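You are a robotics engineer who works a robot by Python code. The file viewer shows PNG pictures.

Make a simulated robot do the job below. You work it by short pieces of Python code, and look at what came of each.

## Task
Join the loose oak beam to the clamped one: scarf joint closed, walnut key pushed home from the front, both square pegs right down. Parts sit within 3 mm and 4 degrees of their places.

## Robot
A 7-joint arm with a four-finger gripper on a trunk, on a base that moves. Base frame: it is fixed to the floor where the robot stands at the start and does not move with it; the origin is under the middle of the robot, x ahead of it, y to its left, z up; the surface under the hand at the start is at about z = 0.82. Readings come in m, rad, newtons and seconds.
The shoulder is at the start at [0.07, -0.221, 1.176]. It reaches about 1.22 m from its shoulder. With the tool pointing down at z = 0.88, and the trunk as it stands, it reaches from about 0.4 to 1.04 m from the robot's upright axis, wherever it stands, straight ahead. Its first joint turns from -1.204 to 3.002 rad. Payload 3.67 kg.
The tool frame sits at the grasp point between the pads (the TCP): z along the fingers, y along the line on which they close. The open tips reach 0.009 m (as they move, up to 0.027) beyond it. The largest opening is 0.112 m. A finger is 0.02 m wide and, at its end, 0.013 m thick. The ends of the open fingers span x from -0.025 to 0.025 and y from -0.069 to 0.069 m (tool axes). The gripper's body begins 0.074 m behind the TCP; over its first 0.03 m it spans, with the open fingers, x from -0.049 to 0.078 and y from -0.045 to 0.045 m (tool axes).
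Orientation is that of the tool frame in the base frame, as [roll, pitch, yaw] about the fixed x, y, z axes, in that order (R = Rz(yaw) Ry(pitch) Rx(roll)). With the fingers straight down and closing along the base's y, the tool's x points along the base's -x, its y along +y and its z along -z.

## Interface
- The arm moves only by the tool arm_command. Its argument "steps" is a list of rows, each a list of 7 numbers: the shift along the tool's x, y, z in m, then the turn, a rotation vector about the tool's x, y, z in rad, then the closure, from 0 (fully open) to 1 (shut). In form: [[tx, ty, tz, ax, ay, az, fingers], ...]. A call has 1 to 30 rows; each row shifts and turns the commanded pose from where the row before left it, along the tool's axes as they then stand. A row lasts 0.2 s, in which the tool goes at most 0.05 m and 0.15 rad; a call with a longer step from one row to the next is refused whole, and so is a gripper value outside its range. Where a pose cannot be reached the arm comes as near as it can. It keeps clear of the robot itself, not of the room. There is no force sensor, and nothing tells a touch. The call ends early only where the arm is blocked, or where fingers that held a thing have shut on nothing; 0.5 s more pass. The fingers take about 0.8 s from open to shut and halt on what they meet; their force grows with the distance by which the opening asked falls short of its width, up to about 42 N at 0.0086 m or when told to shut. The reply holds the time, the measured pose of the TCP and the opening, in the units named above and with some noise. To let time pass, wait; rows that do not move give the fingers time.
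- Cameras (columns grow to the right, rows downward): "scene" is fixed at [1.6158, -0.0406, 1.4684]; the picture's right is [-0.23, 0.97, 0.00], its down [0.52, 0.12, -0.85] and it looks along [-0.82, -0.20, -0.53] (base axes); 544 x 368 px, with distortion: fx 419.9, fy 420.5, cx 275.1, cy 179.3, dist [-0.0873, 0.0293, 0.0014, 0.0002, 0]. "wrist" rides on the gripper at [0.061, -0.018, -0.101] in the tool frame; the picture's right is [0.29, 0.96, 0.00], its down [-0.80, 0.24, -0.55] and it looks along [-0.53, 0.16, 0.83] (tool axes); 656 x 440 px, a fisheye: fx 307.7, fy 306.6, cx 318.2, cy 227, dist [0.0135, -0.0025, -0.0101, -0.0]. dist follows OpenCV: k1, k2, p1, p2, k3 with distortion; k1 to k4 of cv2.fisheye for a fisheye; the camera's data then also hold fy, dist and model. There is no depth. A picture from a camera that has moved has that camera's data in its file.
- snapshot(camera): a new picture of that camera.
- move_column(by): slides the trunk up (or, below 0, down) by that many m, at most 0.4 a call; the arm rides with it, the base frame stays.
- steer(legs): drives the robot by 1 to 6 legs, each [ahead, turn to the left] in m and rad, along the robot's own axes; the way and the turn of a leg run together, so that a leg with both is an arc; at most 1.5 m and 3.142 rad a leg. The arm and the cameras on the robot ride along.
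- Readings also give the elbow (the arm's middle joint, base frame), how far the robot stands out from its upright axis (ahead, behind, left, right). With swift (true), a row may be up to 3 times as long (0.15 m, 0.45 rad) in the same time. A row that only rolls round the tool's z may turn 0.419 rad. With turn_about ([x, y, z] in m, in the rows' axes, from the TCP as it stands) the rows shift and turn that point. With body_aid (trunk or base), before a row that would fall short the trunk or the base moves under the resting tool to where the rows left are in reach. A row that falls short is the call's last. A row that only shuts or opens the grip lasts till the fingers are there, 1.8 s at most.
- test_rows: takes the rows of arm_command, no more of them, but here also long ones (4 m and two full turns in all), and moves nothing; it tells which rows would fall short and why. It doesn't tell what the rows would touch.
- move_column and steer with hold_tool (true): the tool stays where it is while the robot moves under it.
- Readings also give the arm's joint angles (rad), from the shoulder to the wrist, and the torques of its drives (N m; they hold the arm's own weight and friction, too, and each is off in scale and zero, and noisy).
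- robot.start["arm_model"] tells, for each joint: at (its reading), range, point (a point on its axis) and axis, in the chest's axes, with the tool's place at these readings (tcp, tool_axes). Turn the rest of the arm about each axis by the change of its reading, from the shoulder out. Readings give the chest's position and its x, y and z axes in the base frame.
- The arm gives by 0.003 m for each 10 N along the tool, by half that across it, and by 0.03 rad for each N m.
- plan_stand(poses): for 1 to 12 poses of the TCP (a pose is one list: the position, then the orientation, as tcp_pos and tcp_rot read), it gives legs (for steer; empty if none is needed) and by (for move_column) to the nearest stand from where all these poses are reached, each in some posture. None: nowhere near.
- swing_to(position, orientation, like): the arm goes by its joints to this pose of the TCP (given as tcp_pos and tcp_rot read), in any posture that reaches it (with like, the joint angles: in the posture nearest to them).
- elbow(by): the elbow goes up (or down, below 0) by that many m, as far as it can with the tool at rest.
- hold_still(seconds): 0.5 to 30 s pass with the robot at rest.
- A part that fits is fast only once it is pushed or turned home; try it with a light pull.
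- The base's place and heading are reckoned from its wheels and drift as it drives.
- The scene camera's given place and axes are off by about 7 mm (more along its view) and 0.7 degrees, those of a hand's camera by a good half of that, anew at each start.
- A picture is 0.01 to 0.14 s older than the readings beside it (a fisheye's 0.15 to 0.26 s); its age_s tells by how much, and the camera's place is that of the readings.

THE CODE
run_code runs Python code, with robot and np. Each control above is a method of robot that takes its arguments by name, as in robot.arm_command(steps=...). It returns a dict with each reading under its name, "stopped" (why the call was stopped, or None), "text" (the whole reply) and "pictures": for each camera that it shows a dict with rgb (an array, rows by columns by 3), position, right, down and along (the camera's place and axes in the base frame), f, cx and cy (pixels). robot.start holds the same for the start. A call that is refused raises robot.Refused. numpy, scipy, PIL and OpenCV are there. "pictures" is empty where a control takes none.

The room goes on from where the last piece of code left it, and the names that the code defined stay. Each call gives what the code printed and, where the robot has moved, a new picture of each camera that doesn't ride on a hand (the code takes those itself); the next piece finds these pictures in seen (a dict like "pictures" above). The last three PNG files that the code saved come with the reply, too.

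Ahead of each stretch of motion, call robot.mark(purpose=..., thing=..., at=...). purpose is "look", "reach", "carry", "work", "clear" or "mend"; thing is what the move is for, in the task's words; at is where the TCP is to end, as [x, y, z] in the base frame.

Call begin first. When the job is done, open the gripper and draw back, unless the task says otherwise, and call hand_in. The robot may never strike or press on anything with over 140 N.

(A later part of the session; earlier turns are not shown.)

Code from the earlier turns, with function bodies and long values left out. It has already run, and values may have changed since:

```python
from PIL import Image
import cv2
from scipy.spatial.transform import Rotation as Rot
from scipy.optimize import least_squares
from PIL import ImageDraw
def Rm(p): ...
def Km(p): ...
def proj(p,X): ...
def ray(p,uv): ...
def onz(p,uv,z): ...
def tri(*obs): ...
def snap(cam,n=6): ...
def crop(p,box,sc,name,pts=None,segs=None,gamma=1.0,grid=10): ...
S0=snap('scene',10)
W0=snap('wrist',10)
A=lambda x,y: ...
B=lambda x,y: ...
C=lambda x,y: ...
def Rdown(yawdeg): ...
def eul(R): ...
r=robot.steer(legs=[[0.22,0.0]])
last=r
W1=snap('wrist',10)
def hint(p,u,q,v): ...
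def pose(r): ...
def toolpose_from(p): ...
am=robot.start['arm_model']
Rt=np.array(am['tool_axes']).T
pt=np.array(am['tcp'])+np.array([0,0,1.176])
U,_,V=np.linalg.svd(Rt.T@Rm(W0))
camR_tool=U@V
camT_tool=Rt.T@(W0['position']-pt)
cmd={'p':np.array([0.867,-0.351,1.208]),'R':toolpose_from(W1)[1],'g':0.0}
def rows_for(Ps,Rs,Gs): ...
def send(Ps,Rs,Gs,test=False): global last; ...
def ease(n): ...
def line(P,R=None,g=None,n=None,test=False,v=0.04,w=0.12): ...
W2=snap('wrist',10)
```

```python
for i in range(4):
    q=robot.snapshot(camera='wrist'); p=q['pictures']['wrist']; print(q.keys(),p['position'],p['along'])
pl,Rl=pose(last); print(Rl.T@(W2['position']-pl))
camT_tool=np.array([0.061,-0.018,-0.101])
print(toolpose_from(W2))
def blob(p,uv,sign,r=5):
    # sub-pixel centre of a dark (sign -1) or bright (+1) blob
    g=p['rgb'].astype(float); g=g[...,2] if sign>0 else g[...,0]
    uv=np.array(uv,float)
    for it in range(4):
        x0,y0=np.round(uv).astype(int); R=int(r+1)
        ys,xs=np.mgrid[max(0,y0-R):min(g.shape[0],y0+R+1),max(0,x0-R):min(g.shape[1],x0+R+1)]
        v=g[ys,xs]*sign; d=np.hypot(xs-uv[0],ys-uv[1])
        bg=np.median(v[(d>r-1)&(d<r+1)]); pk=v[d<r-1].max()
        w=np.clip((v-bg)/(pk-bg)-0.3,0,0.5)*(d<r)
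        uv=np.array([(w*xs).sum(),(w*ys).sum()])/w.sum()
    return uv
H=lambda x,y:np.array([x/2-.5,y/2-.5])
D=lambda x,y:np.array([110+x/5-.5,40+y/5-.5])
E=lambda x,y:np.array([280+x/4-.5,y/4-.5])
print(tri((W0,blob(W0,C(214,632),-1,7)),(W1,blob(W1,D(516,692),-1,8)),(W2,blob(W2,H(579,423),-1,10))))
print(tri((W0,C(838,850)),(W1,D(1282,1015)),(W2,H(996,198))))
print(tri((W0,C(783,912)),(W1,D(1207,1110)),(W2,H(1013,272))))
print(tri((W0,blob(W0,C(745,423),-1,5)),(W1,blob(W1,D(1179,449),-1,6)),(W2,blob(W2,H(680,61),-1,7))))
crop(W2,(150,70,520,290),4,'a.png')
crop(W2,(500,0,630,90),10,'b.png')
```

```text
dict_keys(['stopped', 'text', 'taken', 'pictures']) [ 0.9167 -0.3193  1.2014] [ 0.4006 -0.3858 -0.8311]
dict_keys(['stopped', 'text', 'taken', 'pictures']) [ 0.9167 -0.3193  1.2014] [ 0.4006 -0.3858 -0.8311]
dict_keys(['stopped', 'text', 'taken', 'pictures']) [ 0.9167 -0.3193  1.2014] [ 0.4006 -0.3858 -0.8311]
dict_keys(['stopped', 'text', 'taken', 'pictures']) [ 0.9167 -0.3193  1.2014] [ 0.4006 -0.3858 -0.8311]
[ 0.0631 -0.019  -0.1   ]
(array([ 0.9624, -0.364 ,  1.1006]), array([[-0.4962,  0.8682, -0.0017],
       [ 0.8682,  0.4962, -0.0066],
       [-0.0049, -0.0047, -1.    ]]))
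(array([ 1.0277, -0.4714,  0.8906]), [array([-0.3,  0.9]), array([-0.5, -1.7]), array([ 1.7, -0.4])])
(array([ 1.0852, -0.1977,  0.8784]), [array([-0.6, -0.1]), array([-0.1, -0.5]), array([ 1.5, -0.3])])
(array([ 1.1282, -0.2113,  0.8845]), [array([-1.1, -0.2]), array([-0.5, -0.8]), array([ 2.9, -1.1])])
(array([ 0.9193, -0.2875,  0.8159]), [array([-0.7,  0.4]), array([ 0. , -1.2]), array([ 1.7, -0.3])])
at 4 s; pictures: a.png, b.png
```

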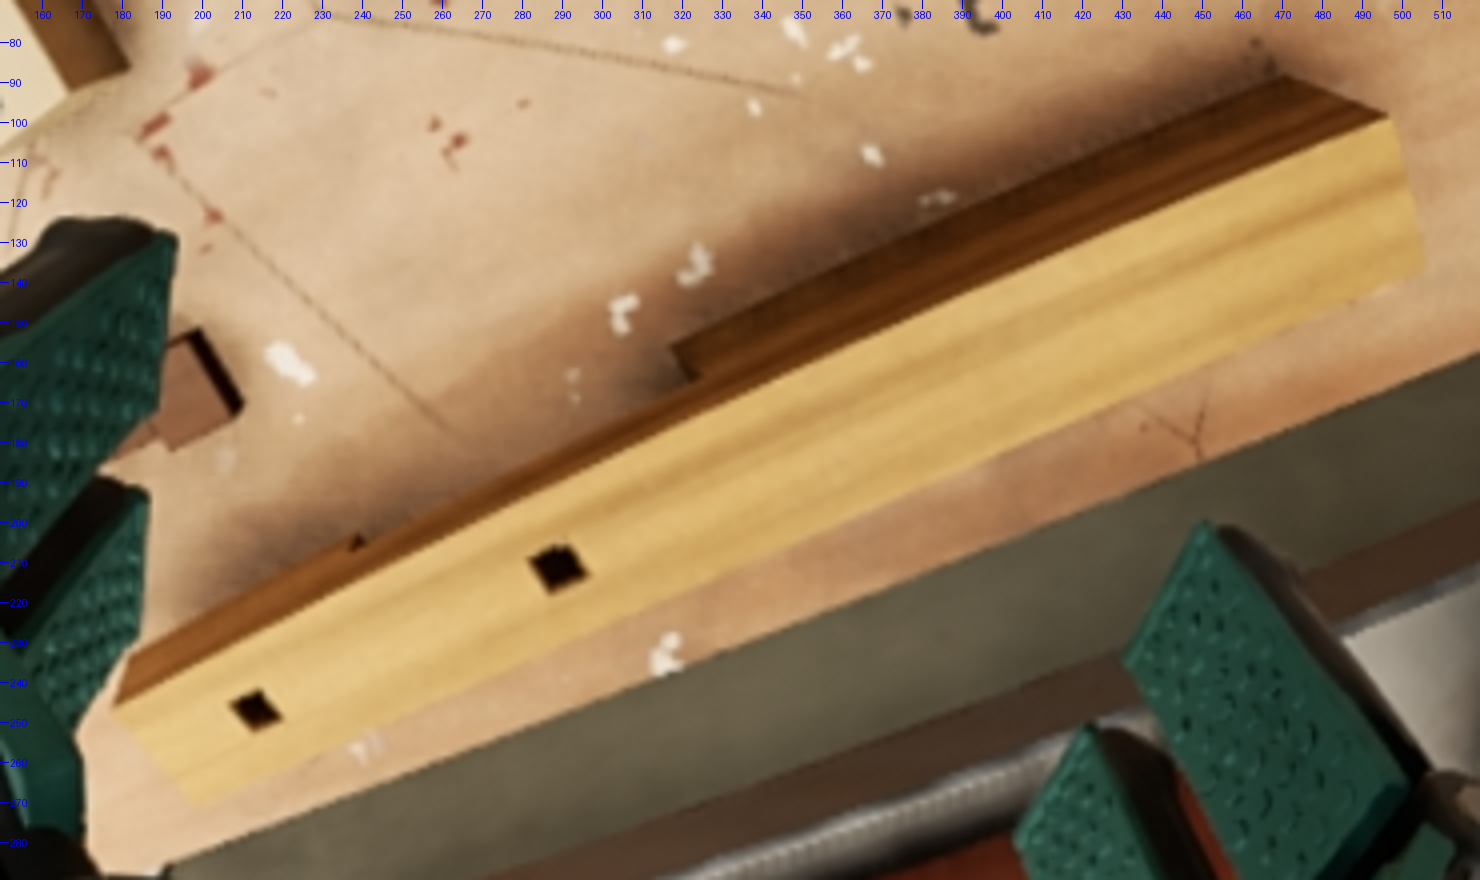

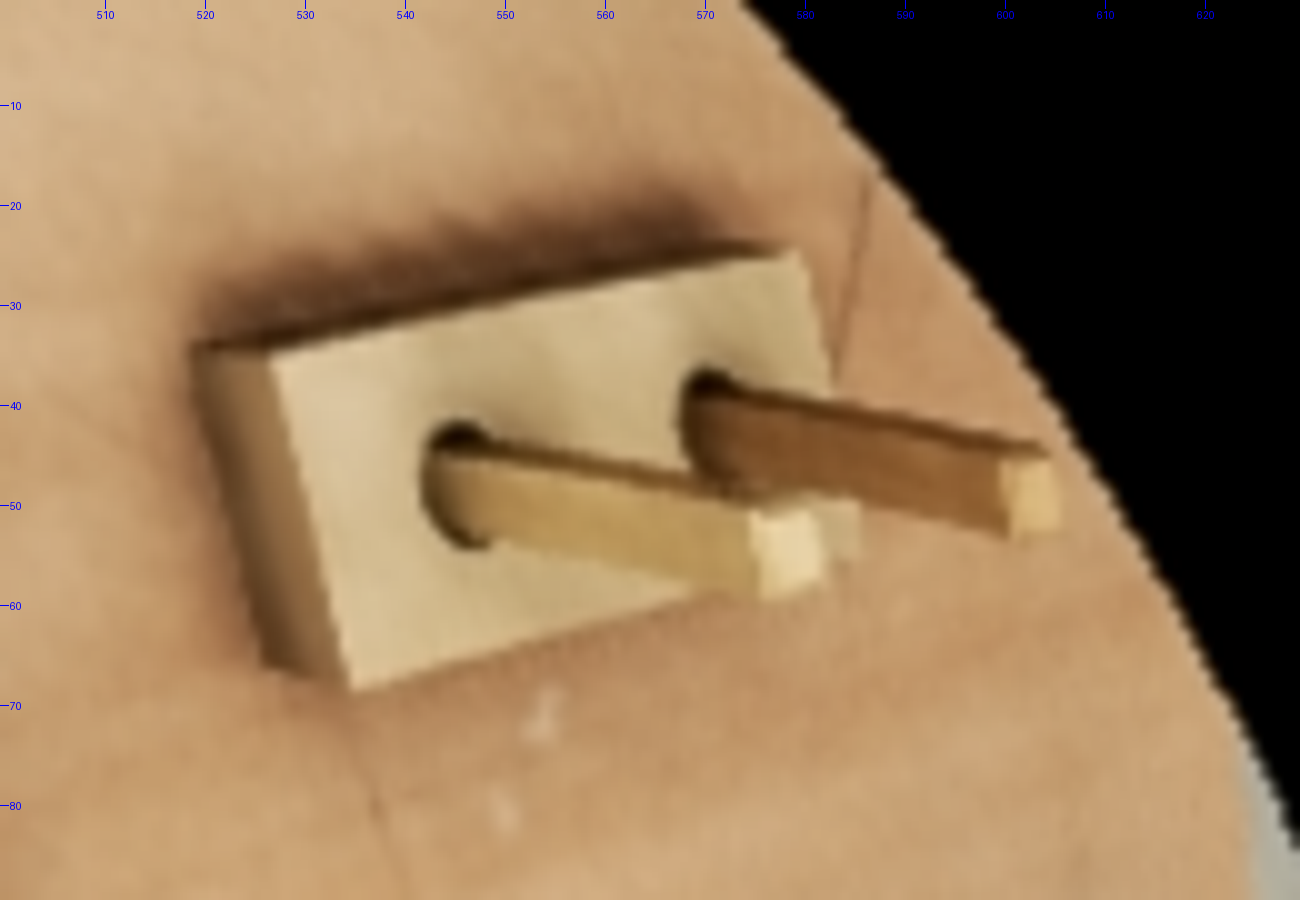

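```python
log={'W2':(dict(cmd),last)}
line([1.05,-0.387,0.97],Rdown(-106))
W3=snap('wrist',10); S3=snap('scene',6); log['W3']=(dict(cmd),last)
pl,Rl=pose(last); print(Rl.T@(W3['position']-pl)); print(toolpose_from(W3))
crop(W3,(0,0,656,440),2,'w.png',grid=50)
```

```text
t 6.1 stopped None tcp [ 1.0489 -0.3872  0.9712] err mm [-1.1 -0.2  1.2] rot err [0.     0.0037 0.0045] gap 0.112
  q [2.231, -0.136, -0.499, 1.517, 0.613, -0.906, 1.21] tq [48.82, -2.35, -9.96, -12.31, -0.11, 0.23, -0.07] chest [0.2201, 0.0, 1.1755]
[ 0.0624 -0.0201 -0.0998]
(array([ 1.047 , -0.3853,  0.97  ]), array([[ 0.2726,  0.9621, -0.0054],
       [ 0.9621, -0.2726,  0.0004],
       [-0.0011, -0.0053, -1.    ]]))
at 6 s; pictures: scene, w.png
```

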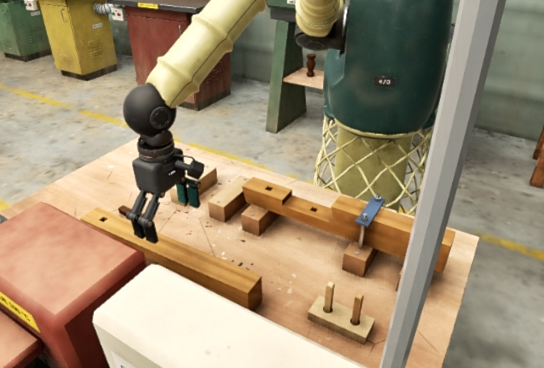

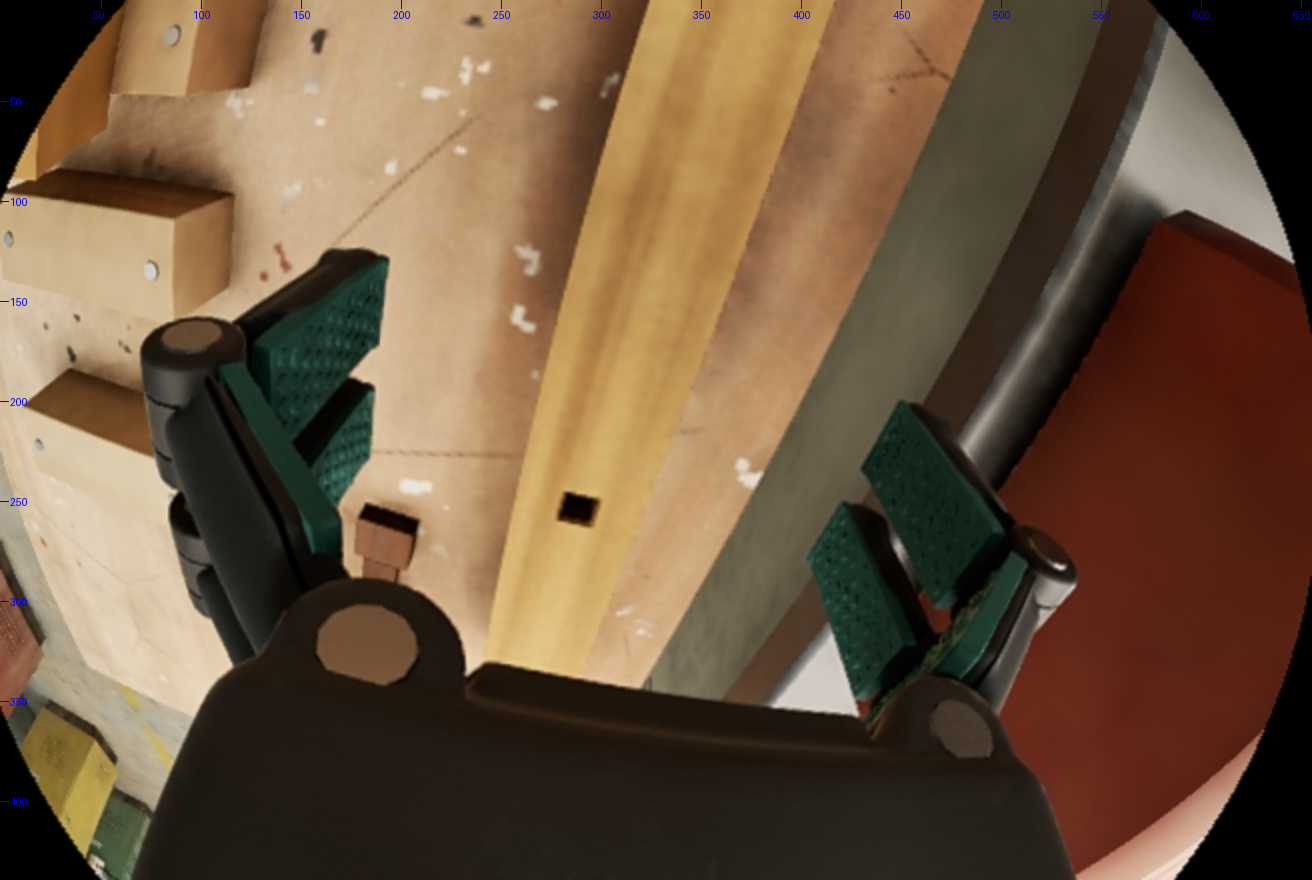

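```python
from scipy.ndimage import map_coordinates, gaussian_filter
def orth(M):
    U,_,V=np.linalg.svd(M); return U@V
def corr(p,d):
    # camera with a correction d (shift, turn) in its own axes
    R=orth(Rm(p)); q=dict(p); q['position']=p['position']+R@d[:3]; R2=R@Rot.from_rotvec(d[3:6]).as_matrix()
    q['right'],q['down'],q['along']=R2.T; return q
def sample(p,X,ch=None):
    uv=proj(p,X); g=p['rgb'].astype(float); g=g.mean(2) if ch is None else g[...,ch]
    return map_coordinates(g,[uv[:,1],uv[:,0]],order=1,cval=np.nan)
def patch(p,c,h,res=0.0005):
    k=np.arange(-h,h+res/2,res); X,Y=np.meshgrid(k,k)
    return sample(p,np.stack([X.ravel()+c[0],Y.ravel()+c[1],np.full(X.size,c[2])],1)).reshape(X.shape)
def match(pref,p,c,h=0.016,sr=0.012,res=0.0005,c2=None):
    c2=c if c2 is None else c2
    a=patch(pref,c,h,res); b=patch(p,c2,h+sr,res)
    if np.isnan(a).any() or np.isnan(b).any(): return None,0
    f=lambda z:(gaussian_filter(z,2)-gaussian_filter(z,14)).astype(np.float32)
    m=cv2.matchTemplate(f(b),f(a),cv2.TM_CCOEFF_NORMED); iy,ix=np.unravel_index(m.argmax(),m.shape)
    if min(iy,ix)==0 or max(iy,ix)==m.shape[0]-1: return None,0
    dx=0.5*(m[iy,ix-1]-m[iy,ix+1])/(m[iy,ix-1]-2*m[iy,ix]+m[iy,ix+1]); dy=0.5*(m[iy-1,ix]-m[iy+1,ix])/(m[iy-1,ix]-2*m[iy,ix]+m[iy+1,ix])
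    o=np.array([(ix+dx)*res-sr,(iy+dy)*res-sr,0])
    return proj(p,c2+o)[0],m.max()
V={'S':S0,'W0':W0,'W1':W1,'W2':W2,'W3':W3}
obs={}; grp={}
spots=[D(1179,449),D(1227,662),D(1108,628),D(1150,670),D(500,325),D(729,569),D(804,601),D(984,672),D(974,479),D(1045,558),D(1052,607),D(915,265),D(785,350),D(465,783),D(1074,411),D(595,182),D(507,119),D(718,99),E(483,769),E(44,50),E(1012,421)]
for i,u in enumerate(spots):
    c=onz(W1,u,0.82); o={'W1':u}
    for k in ('W0','W2','W3','S'):
        v,m=match(W1,V[k],c,sr=0.008 if k!='S' else 0.014,c2=c+(np.array([-0.022,-0.004,0]) if k=='S' else 0))
        if m>0.75: o[k]=v
    print(i,c,list(o))
    if len(o)>1: obs['t%d'%i]=o; grp['t%d'%i]='table'
def addblob(name,g,sign,rad,d):
    o={}
    X,_=tri(*[(V[k],u) for k,u in d.items()])
    for k,u in d.items():
        dist=np.linalg.norm(X-V[k]['position']); o[k]=blob(V[k],u,sign,V[k]['f']*rad/dist+2.5)
    obs[name]=o; grp[name]=g
addblob('scr1','scr',1,0.004,dict(S=A(112,217),W0=C(224,96),W1=H(462,64),W2=H(294,193)))
addblob('scr2','scr',1,0.004,dict(S=A(351,311),W0=C(564,286),W1=D(995,191),W2=H(476,71),W3=H(151,270)))
addblob('scr3','scr',1,0.004,dict(S=A(556,385),W0=C(810,421),W1=D(1281,383),W3=H(173,35)))
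addblob('scr3n','scr',1,0.004,dict(W0=C(1013,178),W1=E(537,223)))
addblob('scr2n','scr',1,0.004,dict(W0=C(755,15),W1=E(310,51),W3=H(9,239)))
addblob('scr1n','scr',1,0.004,dict(W0=H(475,217),W2=H(210,46),W3=H(39,444)))
obs['scr1']['S']=A(112,217); obs['scr2']['S']=A(351,311);obs['scr2n']['S']=A(513,176);obs['scr1n']['S']=A(281,99)
obs['scr1n']['W3']=H(39,444); obs['scr2n']['W3']=H(9,239)
addblob('fh1',None,-1,0.009,dict(S=A(652,232),W0=C(941,386),W1=E(489,379)))
addblob('fh2',None,-1,0.009,dict(S=A(922,357),W0=C(1199,517),W1=E(709,571)))
addblob('lh2','lt',-1,0.009,dict(S=B(507,324),W0=C(214,632),W1=D(516,692),W2=H(579,423),W3=H(578,509)))
addblob('lh1','lt',-1,0.009,dict(S=B(233,205),W2=H(428,495)))
F=lambda x,y:np.array([150+x/4-.5,70+y/4-.5])
obs['lendn']=dict(S=B(1339,603),W0=C(838,850),W1=D(1282,1015),W2=F(1391,116)); grp['lendn']='lt'
obs['ltipn']=dict(S=B(190,120),W1=D(96,396),W2=F(112,707)); grp['ltipn']='lt'
obs['ftipn']=dict(S=A(560,160),W0=C(829,233),W1=E(390,207)); grp['ftipn']=None
obs['ftipf']=dict(S=A(494,217),W0=C(739,346),W1=E(298,326)); grp['ftipf']=None
obs['peg1']=dict(S=np.array([991/3-.5,850/3-.5]),W0=C(1106,942),W2=np.array([578.3,54.6])); grp['peg1']='peg'
obs['peg2']=dict(S=np.array([1077/3-.5,885/3-.5]),W0=C(1190,974),W2=np.array([602.8,49.3])); grp['peg2']='peg'
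def BA(verbose=True):
    global CV,PT,dW,dS
    names=list(obs); ws=[k for k in V if k!='S']
    X0=np.array([tri(*[(V[k],u) for k,u in obs[n].items()])[0] for n in names])
    gs=sorted({g for g in grp.values() if g})
    z0=[np.mean([X0[i,2] for i,n in enumerate(names) if grp[n]==g]) for g in gs]
    idx={k:[i for i,n in enumerate(names) if k in obs[n]] for k in V}
    uvs={k:np.array([obs[names[i]][k] for i in idx[k]]) for k in V}
    def unpack(x):
        dS=x[:6]; dW=x[6:12]; dv=x[12:12+6*len(ws)].reshape(-1,6); o=12+6*len(ws); z=x[o:o+len(gs)]; X=x[o+len(gs):].reshape(-1,3)
        cams={'S':corr(V['S'],dS)}
        for k,d in zip(ws,dv): cams[k]=corr(V[k],dW+d)
        return dS,dW,dv,z,X,cams
    def res(x):
        dS,dW,dv,z,X,cams=unpack(x)
        r=[dS/np.array([.006,.006,.01,.009,.009,.009]),dW/np.array([.003,.003,.004,.006,.006,.006])]
        for k,d in zip(ws,dv): r.append(d/(np.array([.0004]*3+[.001]*3)*(4 if k=='W0' else 1)))
        for k in V:
            if idx[k]: r.append(((proj(cams[k],X[idx[k]])-uvs[k])/0.3).ravel())
        r.append(np.array([(X[i,2]-z[gs.index(grp[n])])/0.0003 for i,n in enumerate(names) if grp[n]]))
        return np.concatenate(r)
    x0=np.concatenate([np.zeros(12+6*len(ws)),z0,X0.ravel()])
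    s=least_squares(res,x0,loss='soft_l1',f_scale=2,x_scale=0.001)
    dS,dW,dv,z,X,CV=unpack(s.x); PT=dict(zip(names,X))
    sd=np.sqrt(np.diag(np.linalg.inv(s.jac.T@s.jac)))
    print('dS',dS,sd[:6]); print('dW',dW,sd[6:12]); print(dict(zip(gs,np.round(z,4))),sd[12+6*len(ws):12+6*len(ws)+len(gs)])
    for k,d in zip(ws,dv): print(k,d)
    for k in V:
        e=proj(CV[k],X[idx[k]])-uvs[k]; print(k,len(e),'rms',np.sqrt((e**2).mean()).round(2),[(names[i],ee.round(1)) for i,ee in zip(idx[k],e) if np.hypot(*ee)>0.9])
    if verbose:
        for n in names:
            if grp[n]!='table': print(n,PT[n])
BA()
```

```text
0 [ 0.9208 -0.288   0.82  ] ['W1', 'W0', 'W2', 'S']
1 [ 0.9881 -0.2475  0.82  ] ['W1', 'W0', 'W2', 'S']
2 [ 0.9882 -0.2907  0.82  ] ['W1', 'W0', 'W2']
3 [ 0.9989 -0.272   0.82  ] ['W1', 'W0', 'W2', 'S']
4 [ 0.937  -0.5134  0.82  ] ['W1', 'W2', 'W3']
5 [ 1.0027 -0.4202  0.82  ] ['W1', 'W0', 'W2', 'W3']
6 [ 1.0075 -0.3927  0.82  ] ['W1', 'W0', 'W2', 'W3']
7 [ 1.0162 -0.3266  0.82  ] ['W1', 'W0', 'W2', 'W3']
8 [ 0.95   -0.3487  0.82  ] ['W1', 'W0', 'W2', 'W3', 'S']
9 [ 0.97   -0.3185  0.82  ] ['W1', 'W0', 'W2', 'W3', 'S']
10 [ 0.9863 -0.3112  0.82  ] ['W1', 'W0', 'W2', 'W3']
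11 [ 0.8863 -0.3859  0.82  ] ['W1', 'W2', 'S']
12 [ 0.9239 -0.4188  0.82  ] ['W1', 'W0', 'W2', 'S']
13 [ 1.1112 -0.5026  0.82  ] ['W1', 'W2', 'W3']
14 [ 0.9186 -0.3243  0.82  ] ['W1', 'W0', 'W2', 'W3', 'S']
15 [ 0.8839 -0.4912  0.82  ] ['W1', 'W0', 'S']
16 [ 0.8691 -0.5243  0.82  ] ['W1']
17 [ 0.8496 -0.4588  0.82  ] ['W1', 'W0', 'W2', 'S']
18 [ 0.9993 -0.1546  0.82  ] ['W1', 'W0', 'S']
19 [ 0.7637 -0.4235  0.82  ] ['W1']
20 [0.7468 0.022  0.82  ] ['W1', 'W0']
dS [ 0.001   0.0092 -0.0032 -0.0054  0.0016  0.0003] [0.0035 0.0041 0.0037 0.0024 0.0036 0.0029]
dW [ 0.0026 -0.0021 -0.0072 -0.0042  0.007   0.001 ] [0.0009 0.0024 0.0035 0.0019 0.0026 0.0034]
{'lt': np.float64(0.8888), 'peg': np.float64(0.9093), 'scr': np.float64(0.8705), 'table': np.float64(0.8201)} [0.0043 0.0043 0.0043 0.0043]
W0 [-0.0015  0.0021  0.0045 -0.001  -0.0017  0.002 ]
W1 [ 0.0001  0.0002 -0.0005 -0.0011 -0.001   0.0012]
W2 [-0.0002 -0.0007  0.0003  0.0026  0.0047 -0.0055]
W3 [ 0.0002  0.0002 -0.0001 -0.0007 -0.0007  0.0008]
S 26 rms 0.33 [('scr3', array([-0.1, -2.1]))]
W0 30 rms 0.13 []
W1 31 rms 0.13 []
W2 25 rms 0.16 []
W3 14 rms 0.15 []
scr1 [ 0.8078 -0.4873  0.8707]
scr2 [ 0.8468 -0.364   0.8706]
scr3 [ 0.8769 -0.2693  0.8704]
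scr3n [ 0.7665 -0.2343  0.8705]
scr2n [ 0.737  -0.3293  0.8703]
scr1n [ 0.6981 -0.4522  0.8705]
fh1 [ 0.8247 -0.2429  0.9117]
fh2 [ 0.8608 -0.1293  0.896 ]
lh2 [ 1.0295 -0.4676  0.8888]
lh1 [ 0.9977 -0.5832  0.8888]
lendn [ 1.0796 -0.1933  0.8887]
ltipn [ 0.9604 -0.6228  0.8889]
ftipn [ 0.7824 -0.2933  0.9117]
ftipf [ 0.8291 -0.3079  0.9108]
peg1 [ 1.0889 -0.0647  0.9092]
peg2 [ 1.1053 -0.0129  0.9093]
at 6 s; pictures: none, as the robot has not moved
```

```python
def toolcam(p,d):
    q=dict(p); q['position']=np.array([0.062,-0.0187,-0.1002]); q['right'],q['down'],q['along']=camR_tool.T
    return corr(q,d)
Wavg=dict(W3); Wavg['rgb']=np.mean([V[k]['rgb'] for k in ('W0','W1','W2','W3')],0).astype(np.uint8)
tips=np.array([[x,y,0.009] for y in (-0.056,0.056) for x in (0.025,0.005,-0.005,-0.025)])
print(proj(toolcam(W3,dW*0),tips)); print(proj(toolcam(W3,dW),tips))
crop(toolcam(Wavg,dW),(110,110,220,270),7,'a.png',pts=tips,gamma=0.6)
crop(toolcam(Wavg,dW),(390,190,520,360),7,'b.png',pts=tips,gamma=0.6)
```

```text
[[194.0265 120.9989]
 [188.362  167.8888]
 [186.455  189.151 ]
 [184.0527 227.1345]
 [459.8109 196.7427]
 [438.99   233.4054]
 [429.0114 250.1016]
 [410.2536 280.1428]]
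[[192.0924 130.9662]
 [187.0749 174.8577]
 [185.379  194.7544]
 [183.2277 230.384 ]
 [445.6723 201.3313]
 [426.0828 236.1146]
 [416.7608 251.9493]
 [399.3083 280.4844]]
at 6 s; pictures: a.png, b.png
```

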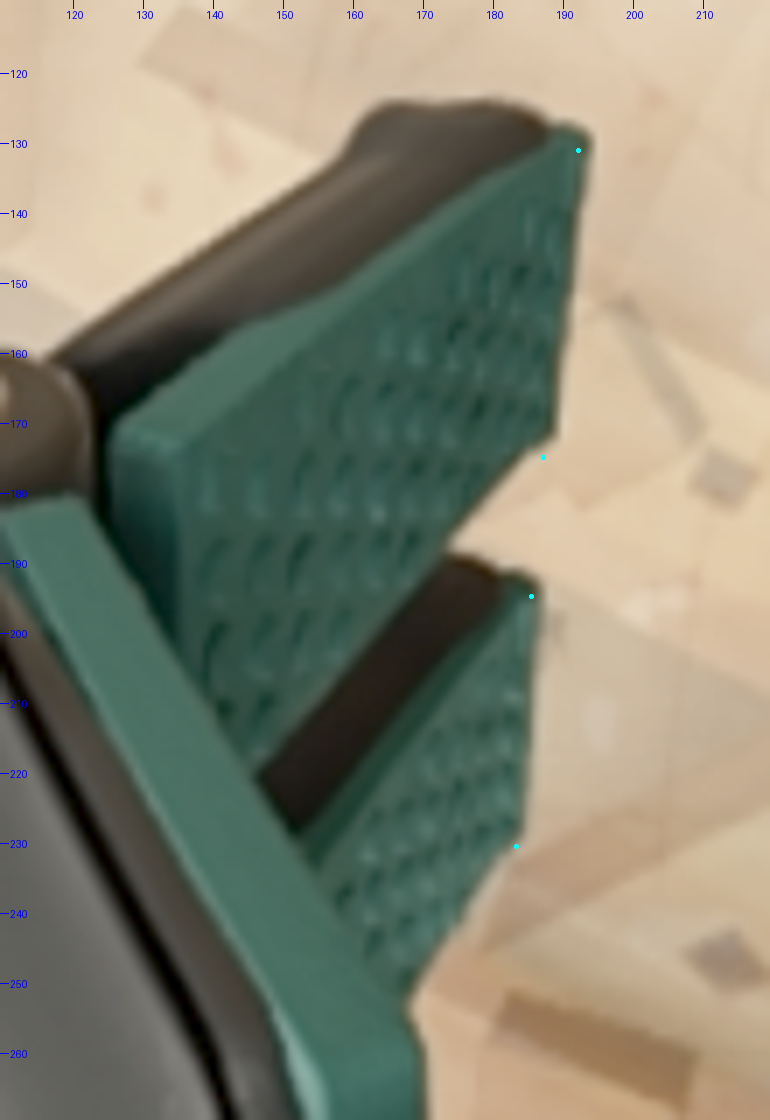

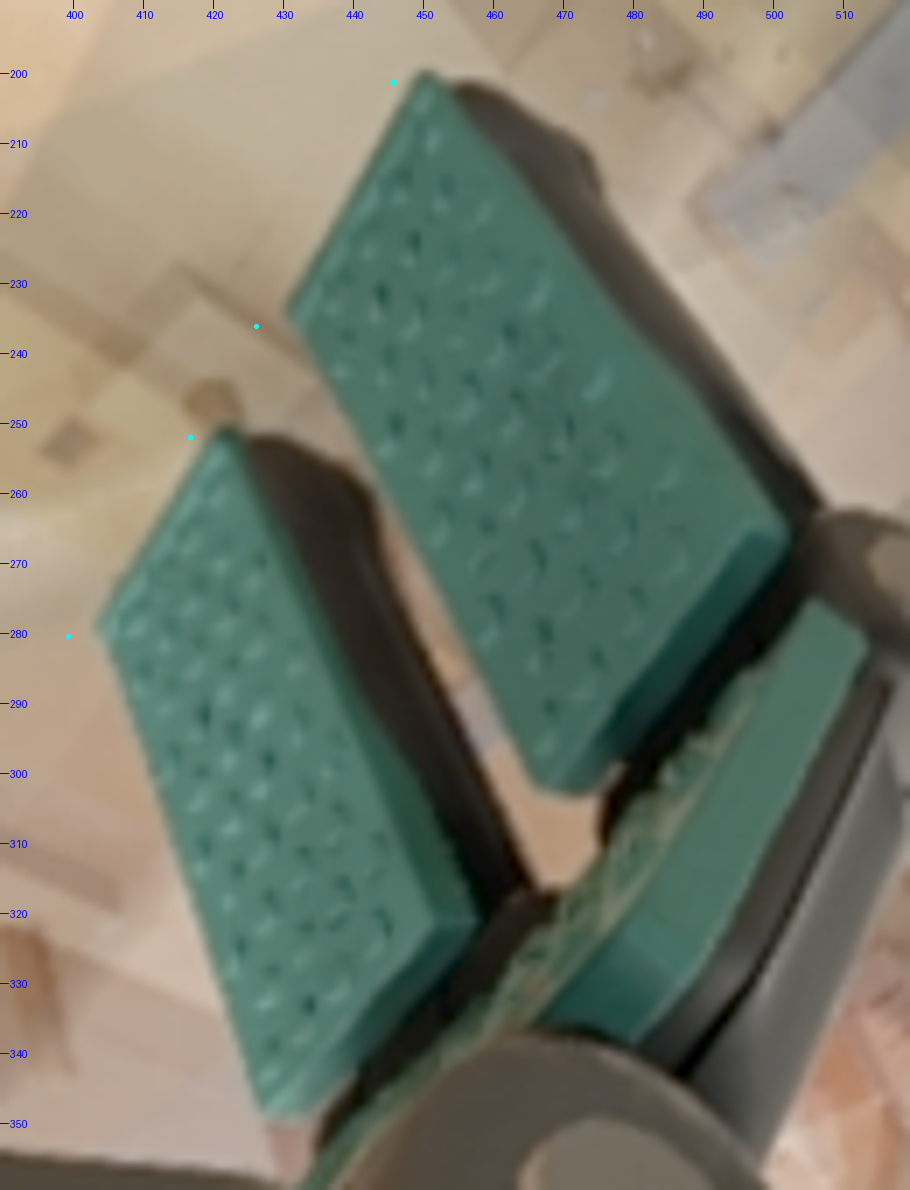

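```python
tipuv=np.array([(194,128.5),(189,172),(186.8,192.5),(184,229),(449.5,199),(430,234),(421,250),(403,279)])
obs['scr3']['S']=A(556,385)
def BA(verbose=True):
    global CV,PT,dW,dS,ZG,DV
    names=list(obs); ws=[k for k in V if k!='S']
    X0=np.array([tri(*[(V[k],u) for k,u in obs[n].items()])[0] for n in names])
    gs=sorted({g for g in grp.values() if g})
    z0=[np.mean([X0[i,2] for i,n in enumerate(names) if grp[n]==g]) for g in gs]
    idx={k:[i for i,n in enumerate(names) if k in obs[n]] for k in V}
    uvs={k:np.array([obs[names[i]][k] for i in idx[k]]) for k in V}
    def unpack(x):
        dS=x[:6]; dW=x[6:12]; dv=x[12:12+6*len(ws)].reshape(-1,6); o=12+6*len(ws); z=x[o:o+len(gs)]; X=x[o+len(gs):].reshape(-1,3)
        cams={'S':corr(V['S'],dS)}
        for k,d in zip(ws,dv): cams[k]=corr(V[k],dW+d)
        return dS,dW,dv,z,X,cams
    def res(x):
        dS,dW,dv,z,X,cams=unpack(x)
        r=[dS/np.array([.006,.006,.01,.009,.009,.009]),dW/np.array([.003,.003,.004,.006,.006,.006])]
        for k,d in zip(ws,dv): r.append(d/(np.array([.0006]*3+[.002]*3)*(3 if k=='W0' else 1)))
        for k in V:
            if idx[k]: r.append(((proj(cams[k],X[idx[k]])-uvs[k])/0.3).ravel())
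        r.append(np.array([(X[i,2]-z[gs.index(grp[n])])/0.0003 for i,n in enumerate(names) if grp[n]]))
        r.append(((proj(toolcam(W3,dW),tips)-tipuv)/2.0).ravel())
        return np.concatenate(r)
    x0=np.concatenate([np.zeros(12+6*len(ws)),z0,X0.ravel()])
    s=least_squares(res,x0,loss='soft_l1',f_scale=2,x_scale=0.001)
    dS,dW,dv,z,X,CV=unpack(s.x); PT=dict(zip(names,X)); ZG=dict(zip(gs,z)); DV=dict(zip(ws,dv))
    sd=np.sqrt(np.diag(np.linalg.inv(s.jac.T@s.jac)))
    print('dS',dS,sd[:6]); print('dW',dW,sd[6:12]); print(gs,z,sd[12+6*len(ws):12+6*len(ws)+len(gs)])
    for k,d in zip(ws,dv): print(k,d)
    print('tips',np.abs(proj(toolcam(W3,dW),tips)-tipuv).max())
    for k in V:
        e=proj(CV[k],X[idx[k]])-uvs[k]; print(k,len(e),'rms',np.sqrt((e**2).mean()).round(2),[(names[i],ee.round(1)) for i,ee in zip(idx[k],e) if np.hypot(*ee)>0.9])
    if verbose:
        for n in names:
            if grp[n]!='table': print(n,PT[n])
BA()
def edgepts(p,a,b,sr=2.5,step=2.0,thr=6,trim=0.08):
    a=np.array(a);b=np.array(b)
    L=np.linalg.norm(np.diff(proj(p,[a,b]),axis=0)); n=max(3,int(L/step))
    ts=np.linspace(trim,1-trim,n); X=a+ts[:,None]*(b-a)
    uv=proj(p,X); d=proj(p,X+(b-a)*1e-3)-uv; d/=np.linalg.norm(d,axis=1)[:,None]; nr=np.stack([-d[:,1],d[:,0]],1)
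    if 'spl' not in p:
        from scipy.ndimage import spline_filter
        p['spl']=[spline_filter(p['rgb'][...,c].astype(float)) for c in range(3)]
    ks=np.arange(-sr,sr+.01,0.1); out=[]
    for t,u,m,dd in zip(ts,uv,nr,d):
        if not(4<u[0]<p['rgb'].shape[1]-5 and 4<u[1]<p['rgb'].shape[0]-5): continue
        if 'mask' in p and p['mask'][int(round(u[1])),int(round(u[0]))]: continue
        pr=0
        for o in (-1,0,1):
            q=u+ks[:,None]*m+o*dd
            pr=pr+np.stack([map_coordinates(c,[q[:,1],q[:,0]],order=3,prefilter=False) for c in p['spl']],1)/3
        g=gaussian_filter(np.linalg.norm(np.gradient(pr,0.1,axis=0),axis=1),3); i=g.argmax()
        if 1<i<len(ks)-2 and g[i]>thr: out.append((t,u+ks[i]*m,m))
    return out
def fitmodel(model,x0,use,cams,prior,it=3,sr=(3,2,2),show=True):
    keys=list(x0); x=np.array([x0[k] for k in keys]); xp=x.copy(); sg=np.array([prior.get(k,0.01) for k in keys])
    for j in range(it):
        Eg=model(dict(zip(keys,x))); M=[]
        for v,names in use.items():
            for n in names:
                e=edgepts(cams[v],*Eg[n],sr=sr[j])
                if e: M.append((v,n,np.array([q[0] for q in e]),np.array([q[1] for q in e]),np.array([q[2] for q in e])))
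        def rr(x):
            Eg=model(dict(zip(keys,x))); r=[]
            for v,n,t,u,m in M:
                a,b=Eg[n]; r.append(((proj(cams[v],a+t[:,None]*(b-a))-u)*m).sum(1))
            return r
        s=least_squares(lambda x:np.concatenate([q/0.3*min(1,np.sqrt(10/len(q))) for q in rr(x)]+[(x-xp)/sg]),x,loss='soft_l1',x_scale=0.001); x=s.x
    if show: print(' '.join('%s:%s(%d) %.2f/%.2f;'%(m[0],m[1],len(q),np.median(q),q.std()) for m,q in zip(M,rr(x))))
    out=dict(zip(keys,x)); print({k:round(float(v),4) for k,v in out.items()}); return out
# mask of the open gripper in wrist pictures
mk=Image.new('L',(656,440),0); d=ImageDraw.Draw(mk)
d.polygon([(x/2,y/2) for x,y in [(130,880),(160,770),(225,665),(170,570),(135,340),(235,312),(330,243),(395,250),(385,350),(378,470),(345,520),(350,572),(440,590),(470,660),(860,705),(800,560),(838,495),(858,465),(900,393),(950,410),(1020,520),(1085,560),(1005,700),(1090,880)]],fill=255)
maskopen=cv2.dilate(np.array(mk),np.ones((7,7),np.uint8))>0
for k in CV:
    if k!='S': CV[k]['mask']=maskopen
def frame(x,y,th):
    u=np.array([np.sin(th),np.cos(th),0]); n=np.array([np.cos(th),-np.sin(th),0]); o=np.array([x,y,0])
    return lambda s,t,z:o+s*u+t*n+np.array([0,0,z])
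def sq(P,E_,name,s,t,z,a,b=None):
    b=a if b is None else b
    c=[P(s-a/2,t-b/2,z),P(s+a/2,t-b/2,z),P(s+a/2,t+b/2,z),P(s-a/2,t+b/2,z)]
    for i in range(4): E_[name+str(i)]=(c[i],c[(i+1)%4])
def fixedm(m):
    P=frame(m['x'],m['y'],m['th']); w=m['w']/2; E_={}
    for nm,t in (('n',-w),('f',w)):
        E_['hi'+nm]=(P(m['tip'],t,m['zh']),P(m['step'],t,m['zh']))
        E_['lo'+nm]=(P(m['step']+0.01,t,m['zl']),P(m['sh']-0.01,t,m['zl']))
        E_['top'+nm]=(P(m['sh'],t,m['zt']),P(m['sh']+0.05,t,m['zt']))
        E_['top2'+nm]=(P(m['sh']+0.11,t,m['zt']),P(m['sh']+0.16,t,m['zt']))
        E_['bot'+nm]=(P(0.02,t,m['zb']),P(m['sh']+0.02,t,m['zb']))
        E_['tipv'+nm]=(P(m['tip'],t,m['zh']),P(m['tipb'],t,m['zb']))
        E_['shv'+nm]=(P(m['sh'],t,m['zt']),P(m['shb'],t,m['zl']))
        E_['stepv'+nm]=(P(m['step'],t,m['zh']),P(m['step'],t,m['zl']))
    for nm,s_,z in (('tip',m['tip'],m['zh']),('step',m['step'],m['zh']),('stepb',m['step'],m['zl']),('sh',m['sh'],m['zt']),('shb',m['shb'],m['zl'])):
        E_[nm]=(P(s_,-w,z),P(s_,w,z))
    sq(P,E_,'a',0,m['t1'],m['zh'],m['hs']); sq(P,E_,'b',m['d'],m['t2'],m['zl'],m['hs'])
    return E_
hl=['a0','a1','a2','a3','b0','b1','b2','b3']
fx0=dict(x=PT['fh1'][0],y=PT['fh1'][1],th=np.radians(17.6),w=0.048,tip=-0.061,tipb=-0.055,step=0.049,sh=0.175,shb=0.18,zh=PT['fh1'][2],zl=PT['fh2'][2],zt=ZG['scr']+0.068,zb=ZG['scr'],d=0.1195,hs=0.013,t1=0,t2=0)
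fuse={'S':['hin','hif','lon','topn','topf','top2f','botf','tipvf','tip','step','stepb','stepvf','sh','lof','shvf']+hl,'W0':['hin','hif','lon','lof','tip','step']+hl,'W1':['hin','hif','lon','lof','topn','topf','tip','step','sh','shb']+hl}
FX=fitmodel(fixedm,fx0,fuse,CV,dict(th=0.02))
crop(CV['S'],(220,160,420,270),7,'a.png',segs=fixedm(FX).values())
crop(CV['W1'],(330,30,560,250),5,'b.png',segs=fixedm(FX).values())
```

```text
dS [-0.0008  0.0097  0.0005 -0.0046  0.0023  0.0015] [0.003  0.0025 0.0031 0.0025 0.0032 0.0025]
dW [ 0.0016 -0.001  -0.006  -0.0021  0.0057  0.0023] [0.0005 0.0004 0.0008 0.0021 0.0024 0.0029]
['lt', 'peg', 'scr', 'table'] [0.8894 0.9099 0.8716 0.8211] [0.0013 0.0013 0.0013 0.0014]
W0 [-0.0013  0.0025  0.0043 -0.0013 -0.0006  0.003 ]
W1 [ 0.0004 -0.0002 -0.0007 -0.001  -0.0004  0.0023]
W2 [-0.0004 -0.0007  0.0004  0.0035  0.0062 -0.0053]
W3 [ 0.0008  0.0003 -0.0004 -0.0015 -0.0017  0.001 ]
tips 0.997023919788262
S 26 rms 0.15 []
W0 30 rms 0.12 []
W1 31 rms 0.11 []
W2 25 rms 0.13 []
W3 14 rms 0.15 []
scr1 [ 0.8079 -0.4874  0.8717]
scr2 [ 0.8469 -0.3646  0.8717]
scr3 [ 0.877  -0.2703  0.8715]
scr3n [ 0.7672 -0.2352  0.8716]
scr2n [ 0.7375 -0.3297  0.8714]
scr1n [ 0.6986 -0.4522  0.8715]
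fh1 [ 0.8253 -0.2438  0.9124]
fh2 [ 0.8615 -0.1307  0.8968]
lh2 [ 1.0286 -0.4681  0.8895]
lh1 [ 0.9968 -0.583   0.8894]
lendn [ 1.0791 -0.195   0.8892]
ltipn [ 0.9596 -0.6225  0.8894]
ftipn [ 0.783  -0.294   0.9125]
ftipf [ 0.8295 -0.3086  0.9115]
peg1 [ 1.0886 -0.0667  0.9099]
peg2 [ 1.1051 -0.0152  0.91  ]
S:hin(20) -0.10/0.08; S:hif(21) 0.10/0.06; S:lon(20) -0.10/0.38; S:topn(8) 1.70/0.12; S:topf(11) -0.10/0.05; S:top2f(12) -0.20/0.08; S:botf(35) 0.01/0.27; S:tipvf(8) 0.06/0.55; S:tip(7) -0.10/0.14; S:step(7) 0.10/0.41; S:stepb(7) -0.29/0.31; S:stepvf(3) 0.10/0.12; S:sh(7) 0.01/0.05; S:lof(21) -0.01/0.06; S:shvf(9) -0.10/0.19; S:a0(3) -0.10/0.24; S:a1(3) 0.10/0.12; S:a2(3) 0.00/0.12; S:a3(3) 0.29/0.08; S:b0(3) -0.21/0.05; S:b1(3) -0.22/0.12; S:b2(3) -0.30/0.09; S:b3(3) 0.42/0.09; W0:hin(33) 0.10/0.06; W0:hif(28) 0.00/0.33; W0:lon(17) 0.00/0.05; W0:lof(22) 0.20/0.12; W0:tip(12) 0.10/0.69; W0:step(14) -0.10/0.35; W0:a0(4) 0.10/0.13; W0:a1(3) -0.10/0.21; W0:a2(3) 0.00/0.12; W0:a3(4) -0.21/0.09; W0:b0(3) 0.10/0.08; W0:b1(3) -0.23/0.34; W0:b2(3) -0.10/0.17; W0:b3(3) -0.17/0.12; W1:hin(40) -0.09/0.07; W1:hif(40) -0.00/0.19; W1:lon(29) -0.20/0.11; W1:lof(28) 0.20/0.31; W1:topn(12) 0.15/0.06; W1:topf(12) -0.06/0.11; W1:tip(19) 0.00/0.10; W1:step(17) 0.01/0.27; W1:sh(16) 0.06/0.12; W1:shb(15) 0.09/0.15; W1:a0(5) -0.11/0.29; W1:a1(5) 0.01/0.13; W1:a2(4) 0.01/0.10; W1:a3(5) -0.01/0.12; W1:b0(3) -0.20/0.14; W1:b1(4) 0.26/0.07; W1:b2(3) 0.00/0.12; W1:b3(4) -0.01/0.15;
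{'x': 0.8251, 'y': -0.2435, 'th': 0.3083, 'w': 0.0498, 'tip': -0.0611, 'tipb': -0.0502, 'step': 0.0496, 'sh': 0.1685, 'shb': 0.1811, 'zh': 0.9125, 'zl': 0.8965, 'zt': 0.9396, 'zb': 0.8705, 'd': 0.1191, 'hs': 0.0137, 't1': 0.0002, 't2': 0.0004}
at 6 s; pictures: a.png, b.png
```

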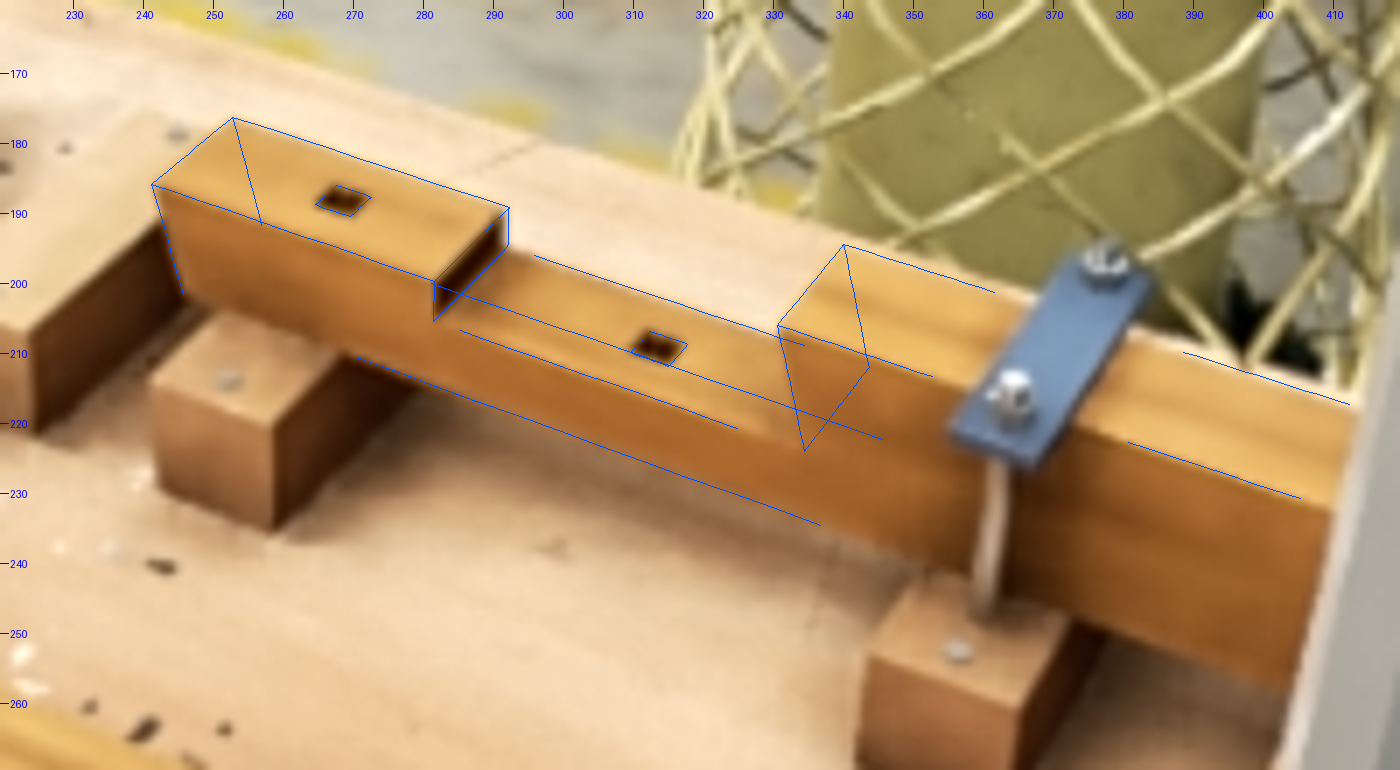

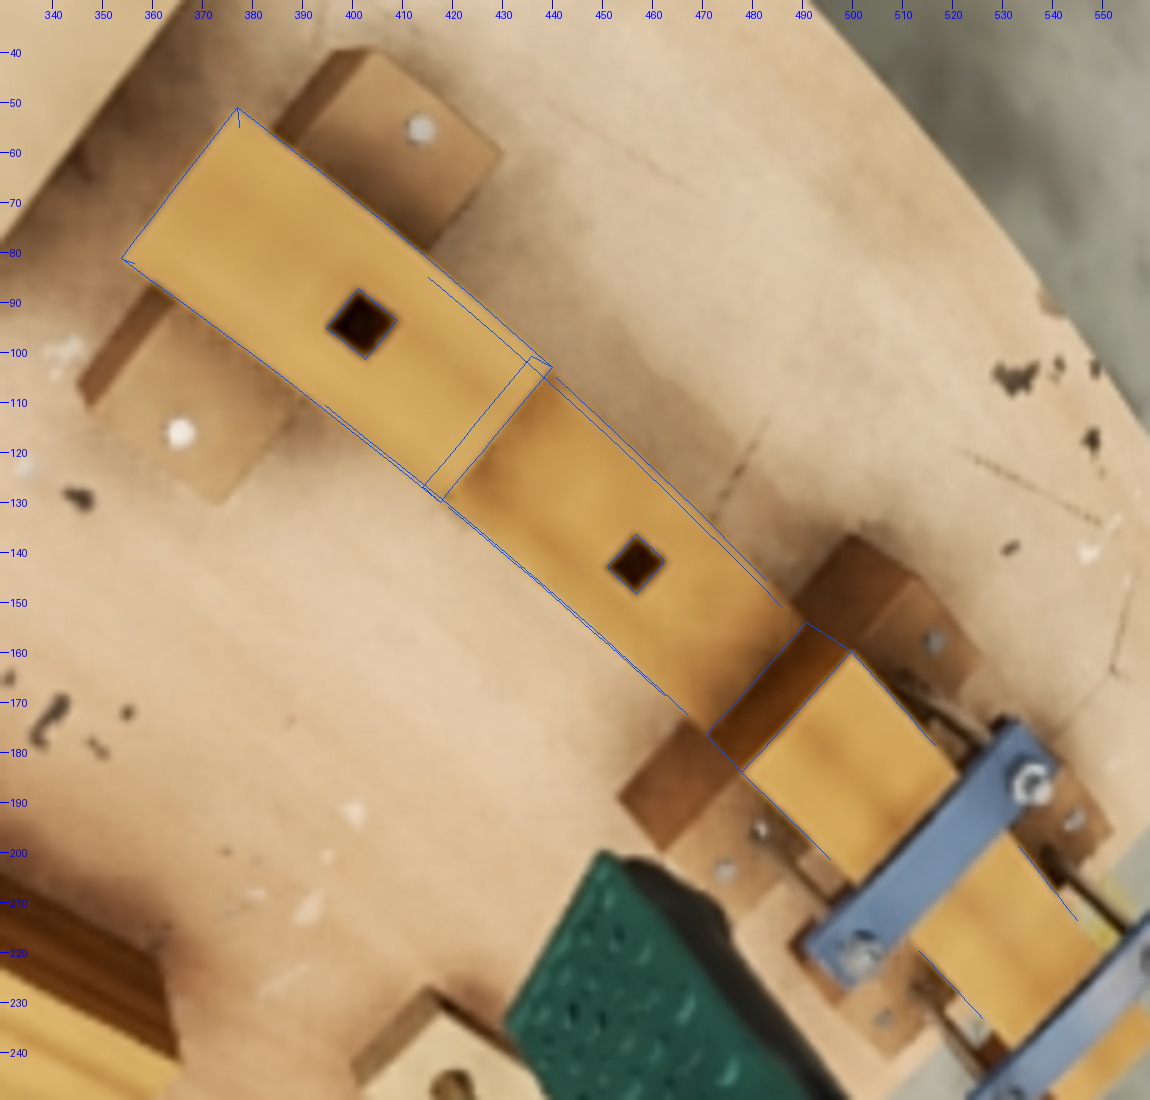

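```python
def loosem(m):
    # origin: the hole nearer the shoulder, on the top face; s runs to the tip
    P0=frame(0,0,m['th']); u=P0(1,0,0); n=P0(0,1,0)
    Q=Rot.from_rotvec(n*m['pitch']+u*m['roll']).as_matrix(); o=np.array([m['x'],m['y'],m['z']])
    P=lambda s,t,z:o+Q@P0(s,t,z)
    w=m['w']/2; E_={}
    for nm,t in (('L',-w),('R',w)):
        E_['top'+nm]=(P(m['end'],t,0),P(m['tip'],t,0))
        E_['topa'+nm]=(P(m['end'],t,0),P(-0.15,t,0))
        E_['topb'+nm]=(P(-0.02,t,0),P(m['tip'],t,0))
        E_['bot'+nm]=(P(m['end'],t,-m['h']),P(m['shb'],t,-m['h']))
        E_['bota'+nm]=(P(m['end'],t,-m['h']),P(-0.13,t,-m['h']))
        E_['thin'+nm]=(P(m['sh']+0.02,t,-m['h1']),P(m['step']-0.01,t,-m['h1']))
        E_['thick'+nm]=(P(m['step'],t,-m['h2']),P(m['tipb'],t,-m['h2']))
        E_['tipv'+nm]=(P(m['tip'],t,0),P(m['tipb'],t,-m['h2']))
        E_['endv'+nm]=(P(m['end'],t,0),P(m['end'],t,-m['h']))
        E_['shv'+nm]=(P(m['sh'],t,-m['h1']),P(m['shb'],t,-m['h']))
        E_['stepv'+nm]=(P(m['step'],t,-m['h1']),P(m['step'],t,-m['h2']))
    E_['tip']=(P(m['tip'],-w,0),P(m['tip'],w,0)); E_['end']=(P(m['end'],-w,0),P(m['end'],w,0))
    sq(P,E_,'a',0,0,0,m['hs']); sq(P,E_,'b',m['d'],0,0,m['hs'])
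    return E_
lo0=dict(x=PT['lh2'][0],y=PT['lh2'][1],z=PT['lh2'][2],th=np.radians(195.5),pitch=0,roll=0,w=0.05,end=-0.277,tip=0.168,tipb=0.18,step=0.0696,sh=-0.061,shb=-0.05,h=0.069,h1=0.0265,h2=0.0425,d=0.1192,hs=0.014)
luse={'S':['topL','topR','tip','end','endvL','endvR']+hl,'W0':['topL','topR','botR','endvR','shvR','thinR']+hl[:4],'W1':['topL','topR','botR','endvR','tipvR','thickR','thinR','shvR']+hl[:4],'W2':['topL','topR','botR','endvR','tipvR','thickR','thinR','shvR','end','tip']+hl,'W3':['topL','topR']+hl[:4]}
LO=fitmodel(loosem,lo0,luse,CV,dict(th=0.02,pitch=0.002,roll=0.002))
crop(CV['W2'],(150,70,520,290),4,'a.png',segs=loosem(LO).values())
crop(CV['W3'],(230,200,350,345),7,'b.png',segs=loosem(LO).values())
```

```text
S:topL(91) 0.01/0.10; S:topR(78) -0.29/0.38; S:tip(10) -0.32/0.22; S:end(10) -0.19/0.03; S:endvL(7) -0.00/0.18; S:endvR(12) -0.20/0.10; S:a0(2) -0.19/0.10; S:a1(3) -0.20/0.17; S:a2(3) -0.11/0.33; S:a3(3) 0.01/0.24; S:b0(3) -0.28/0.73; S:b1(3) -0.30/0.29; S:b2(3) -0.12/0.25; S:b3(3) 0.21/0.12; W0:topL(71) 0.20/0.13; W0:topR(85) -0.00/0.12; W0:botR(48) 0.10/0.17; W0:endvR(11) 0.30/0.20; W0:shvR(8) -0.28/0.82; W0:thinR(18) -0.16/0.50; W0:a0(3) -0.31/0.05; W0:a1(3) -0.29/0.05; W0:a2(3) 0.01/0.12; W0:a3(3) -0.70/0.05; W1:topL(90) -0.00/0.21; W1:topR(101) -0.00/0.12; W1:botR(59) -0.10/0.12; W1:endvR(10) 0.10/0.16; W1:tipvR(6) -0.16/0.25; W1:thickR(12) 0.01/0.60; W1:thinR(17) 0.09/0.72; W1:shvR(5) 0.77/0.83; W1:a0(4) -0.40/0.13; W1:a1(3) -0.29/0.08; W1:a2(4) -0.14/0.12; W1:a3(3) -0.40/0.14; W2:topL(166) -0.10/0.31; W2:topR(176) -0.15/0.11; W2:botR(85) -0.10/0.12; W2:endvR(14) -0.00/0.09; W2:thickR(21) 0.01/0.17; W2:thinR(32) -0.01/0.44; W2:shvR(6) -0.21/1.16; W2:end(18) -0.20/0.25; W2:tip(9) 0.28/0.13; W2:a0(5) -0.10/0.13; W2:a1(5) -0.10/0.10; W2:a2(5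) -0.09/0.41; W2:a3(5) -0.19/0.25; W2:b0(4) -0.15/0.19; W2:b1(4) 0.00/0.14; W2:b2(4) -0.09/0.19; W2:b3(4) -0.10/0.13; W3:topL(178) -0.10/0.38; W3:topR(188) 0.01/0.20; W3:a0(7) 0.51/0.69; W3:a1(8) 0.44/0.16; W3:a2(7) -0.20/0.25; W3:a3(9) 0.32/0.13;
{'x': 1.0288, 'y': -0.468, 'z': 0.8901, 'th': 3.4119, 'pitch': -0.0002, 'roll': 0.0033, 'w': 0.0497, 'end': -0.2769, 'tip': 0.1684, 'tipb': 0.1784, 'step': 0.0695, 'sh': -0.0616, 'shb': -0.0473, 'h': 0.0689, 'h1': 0.0255, 'h2': 0.0425, 'd': 0.119, 'hs': 0.0142}
at 6 s; pictures: a.png, b.png
```

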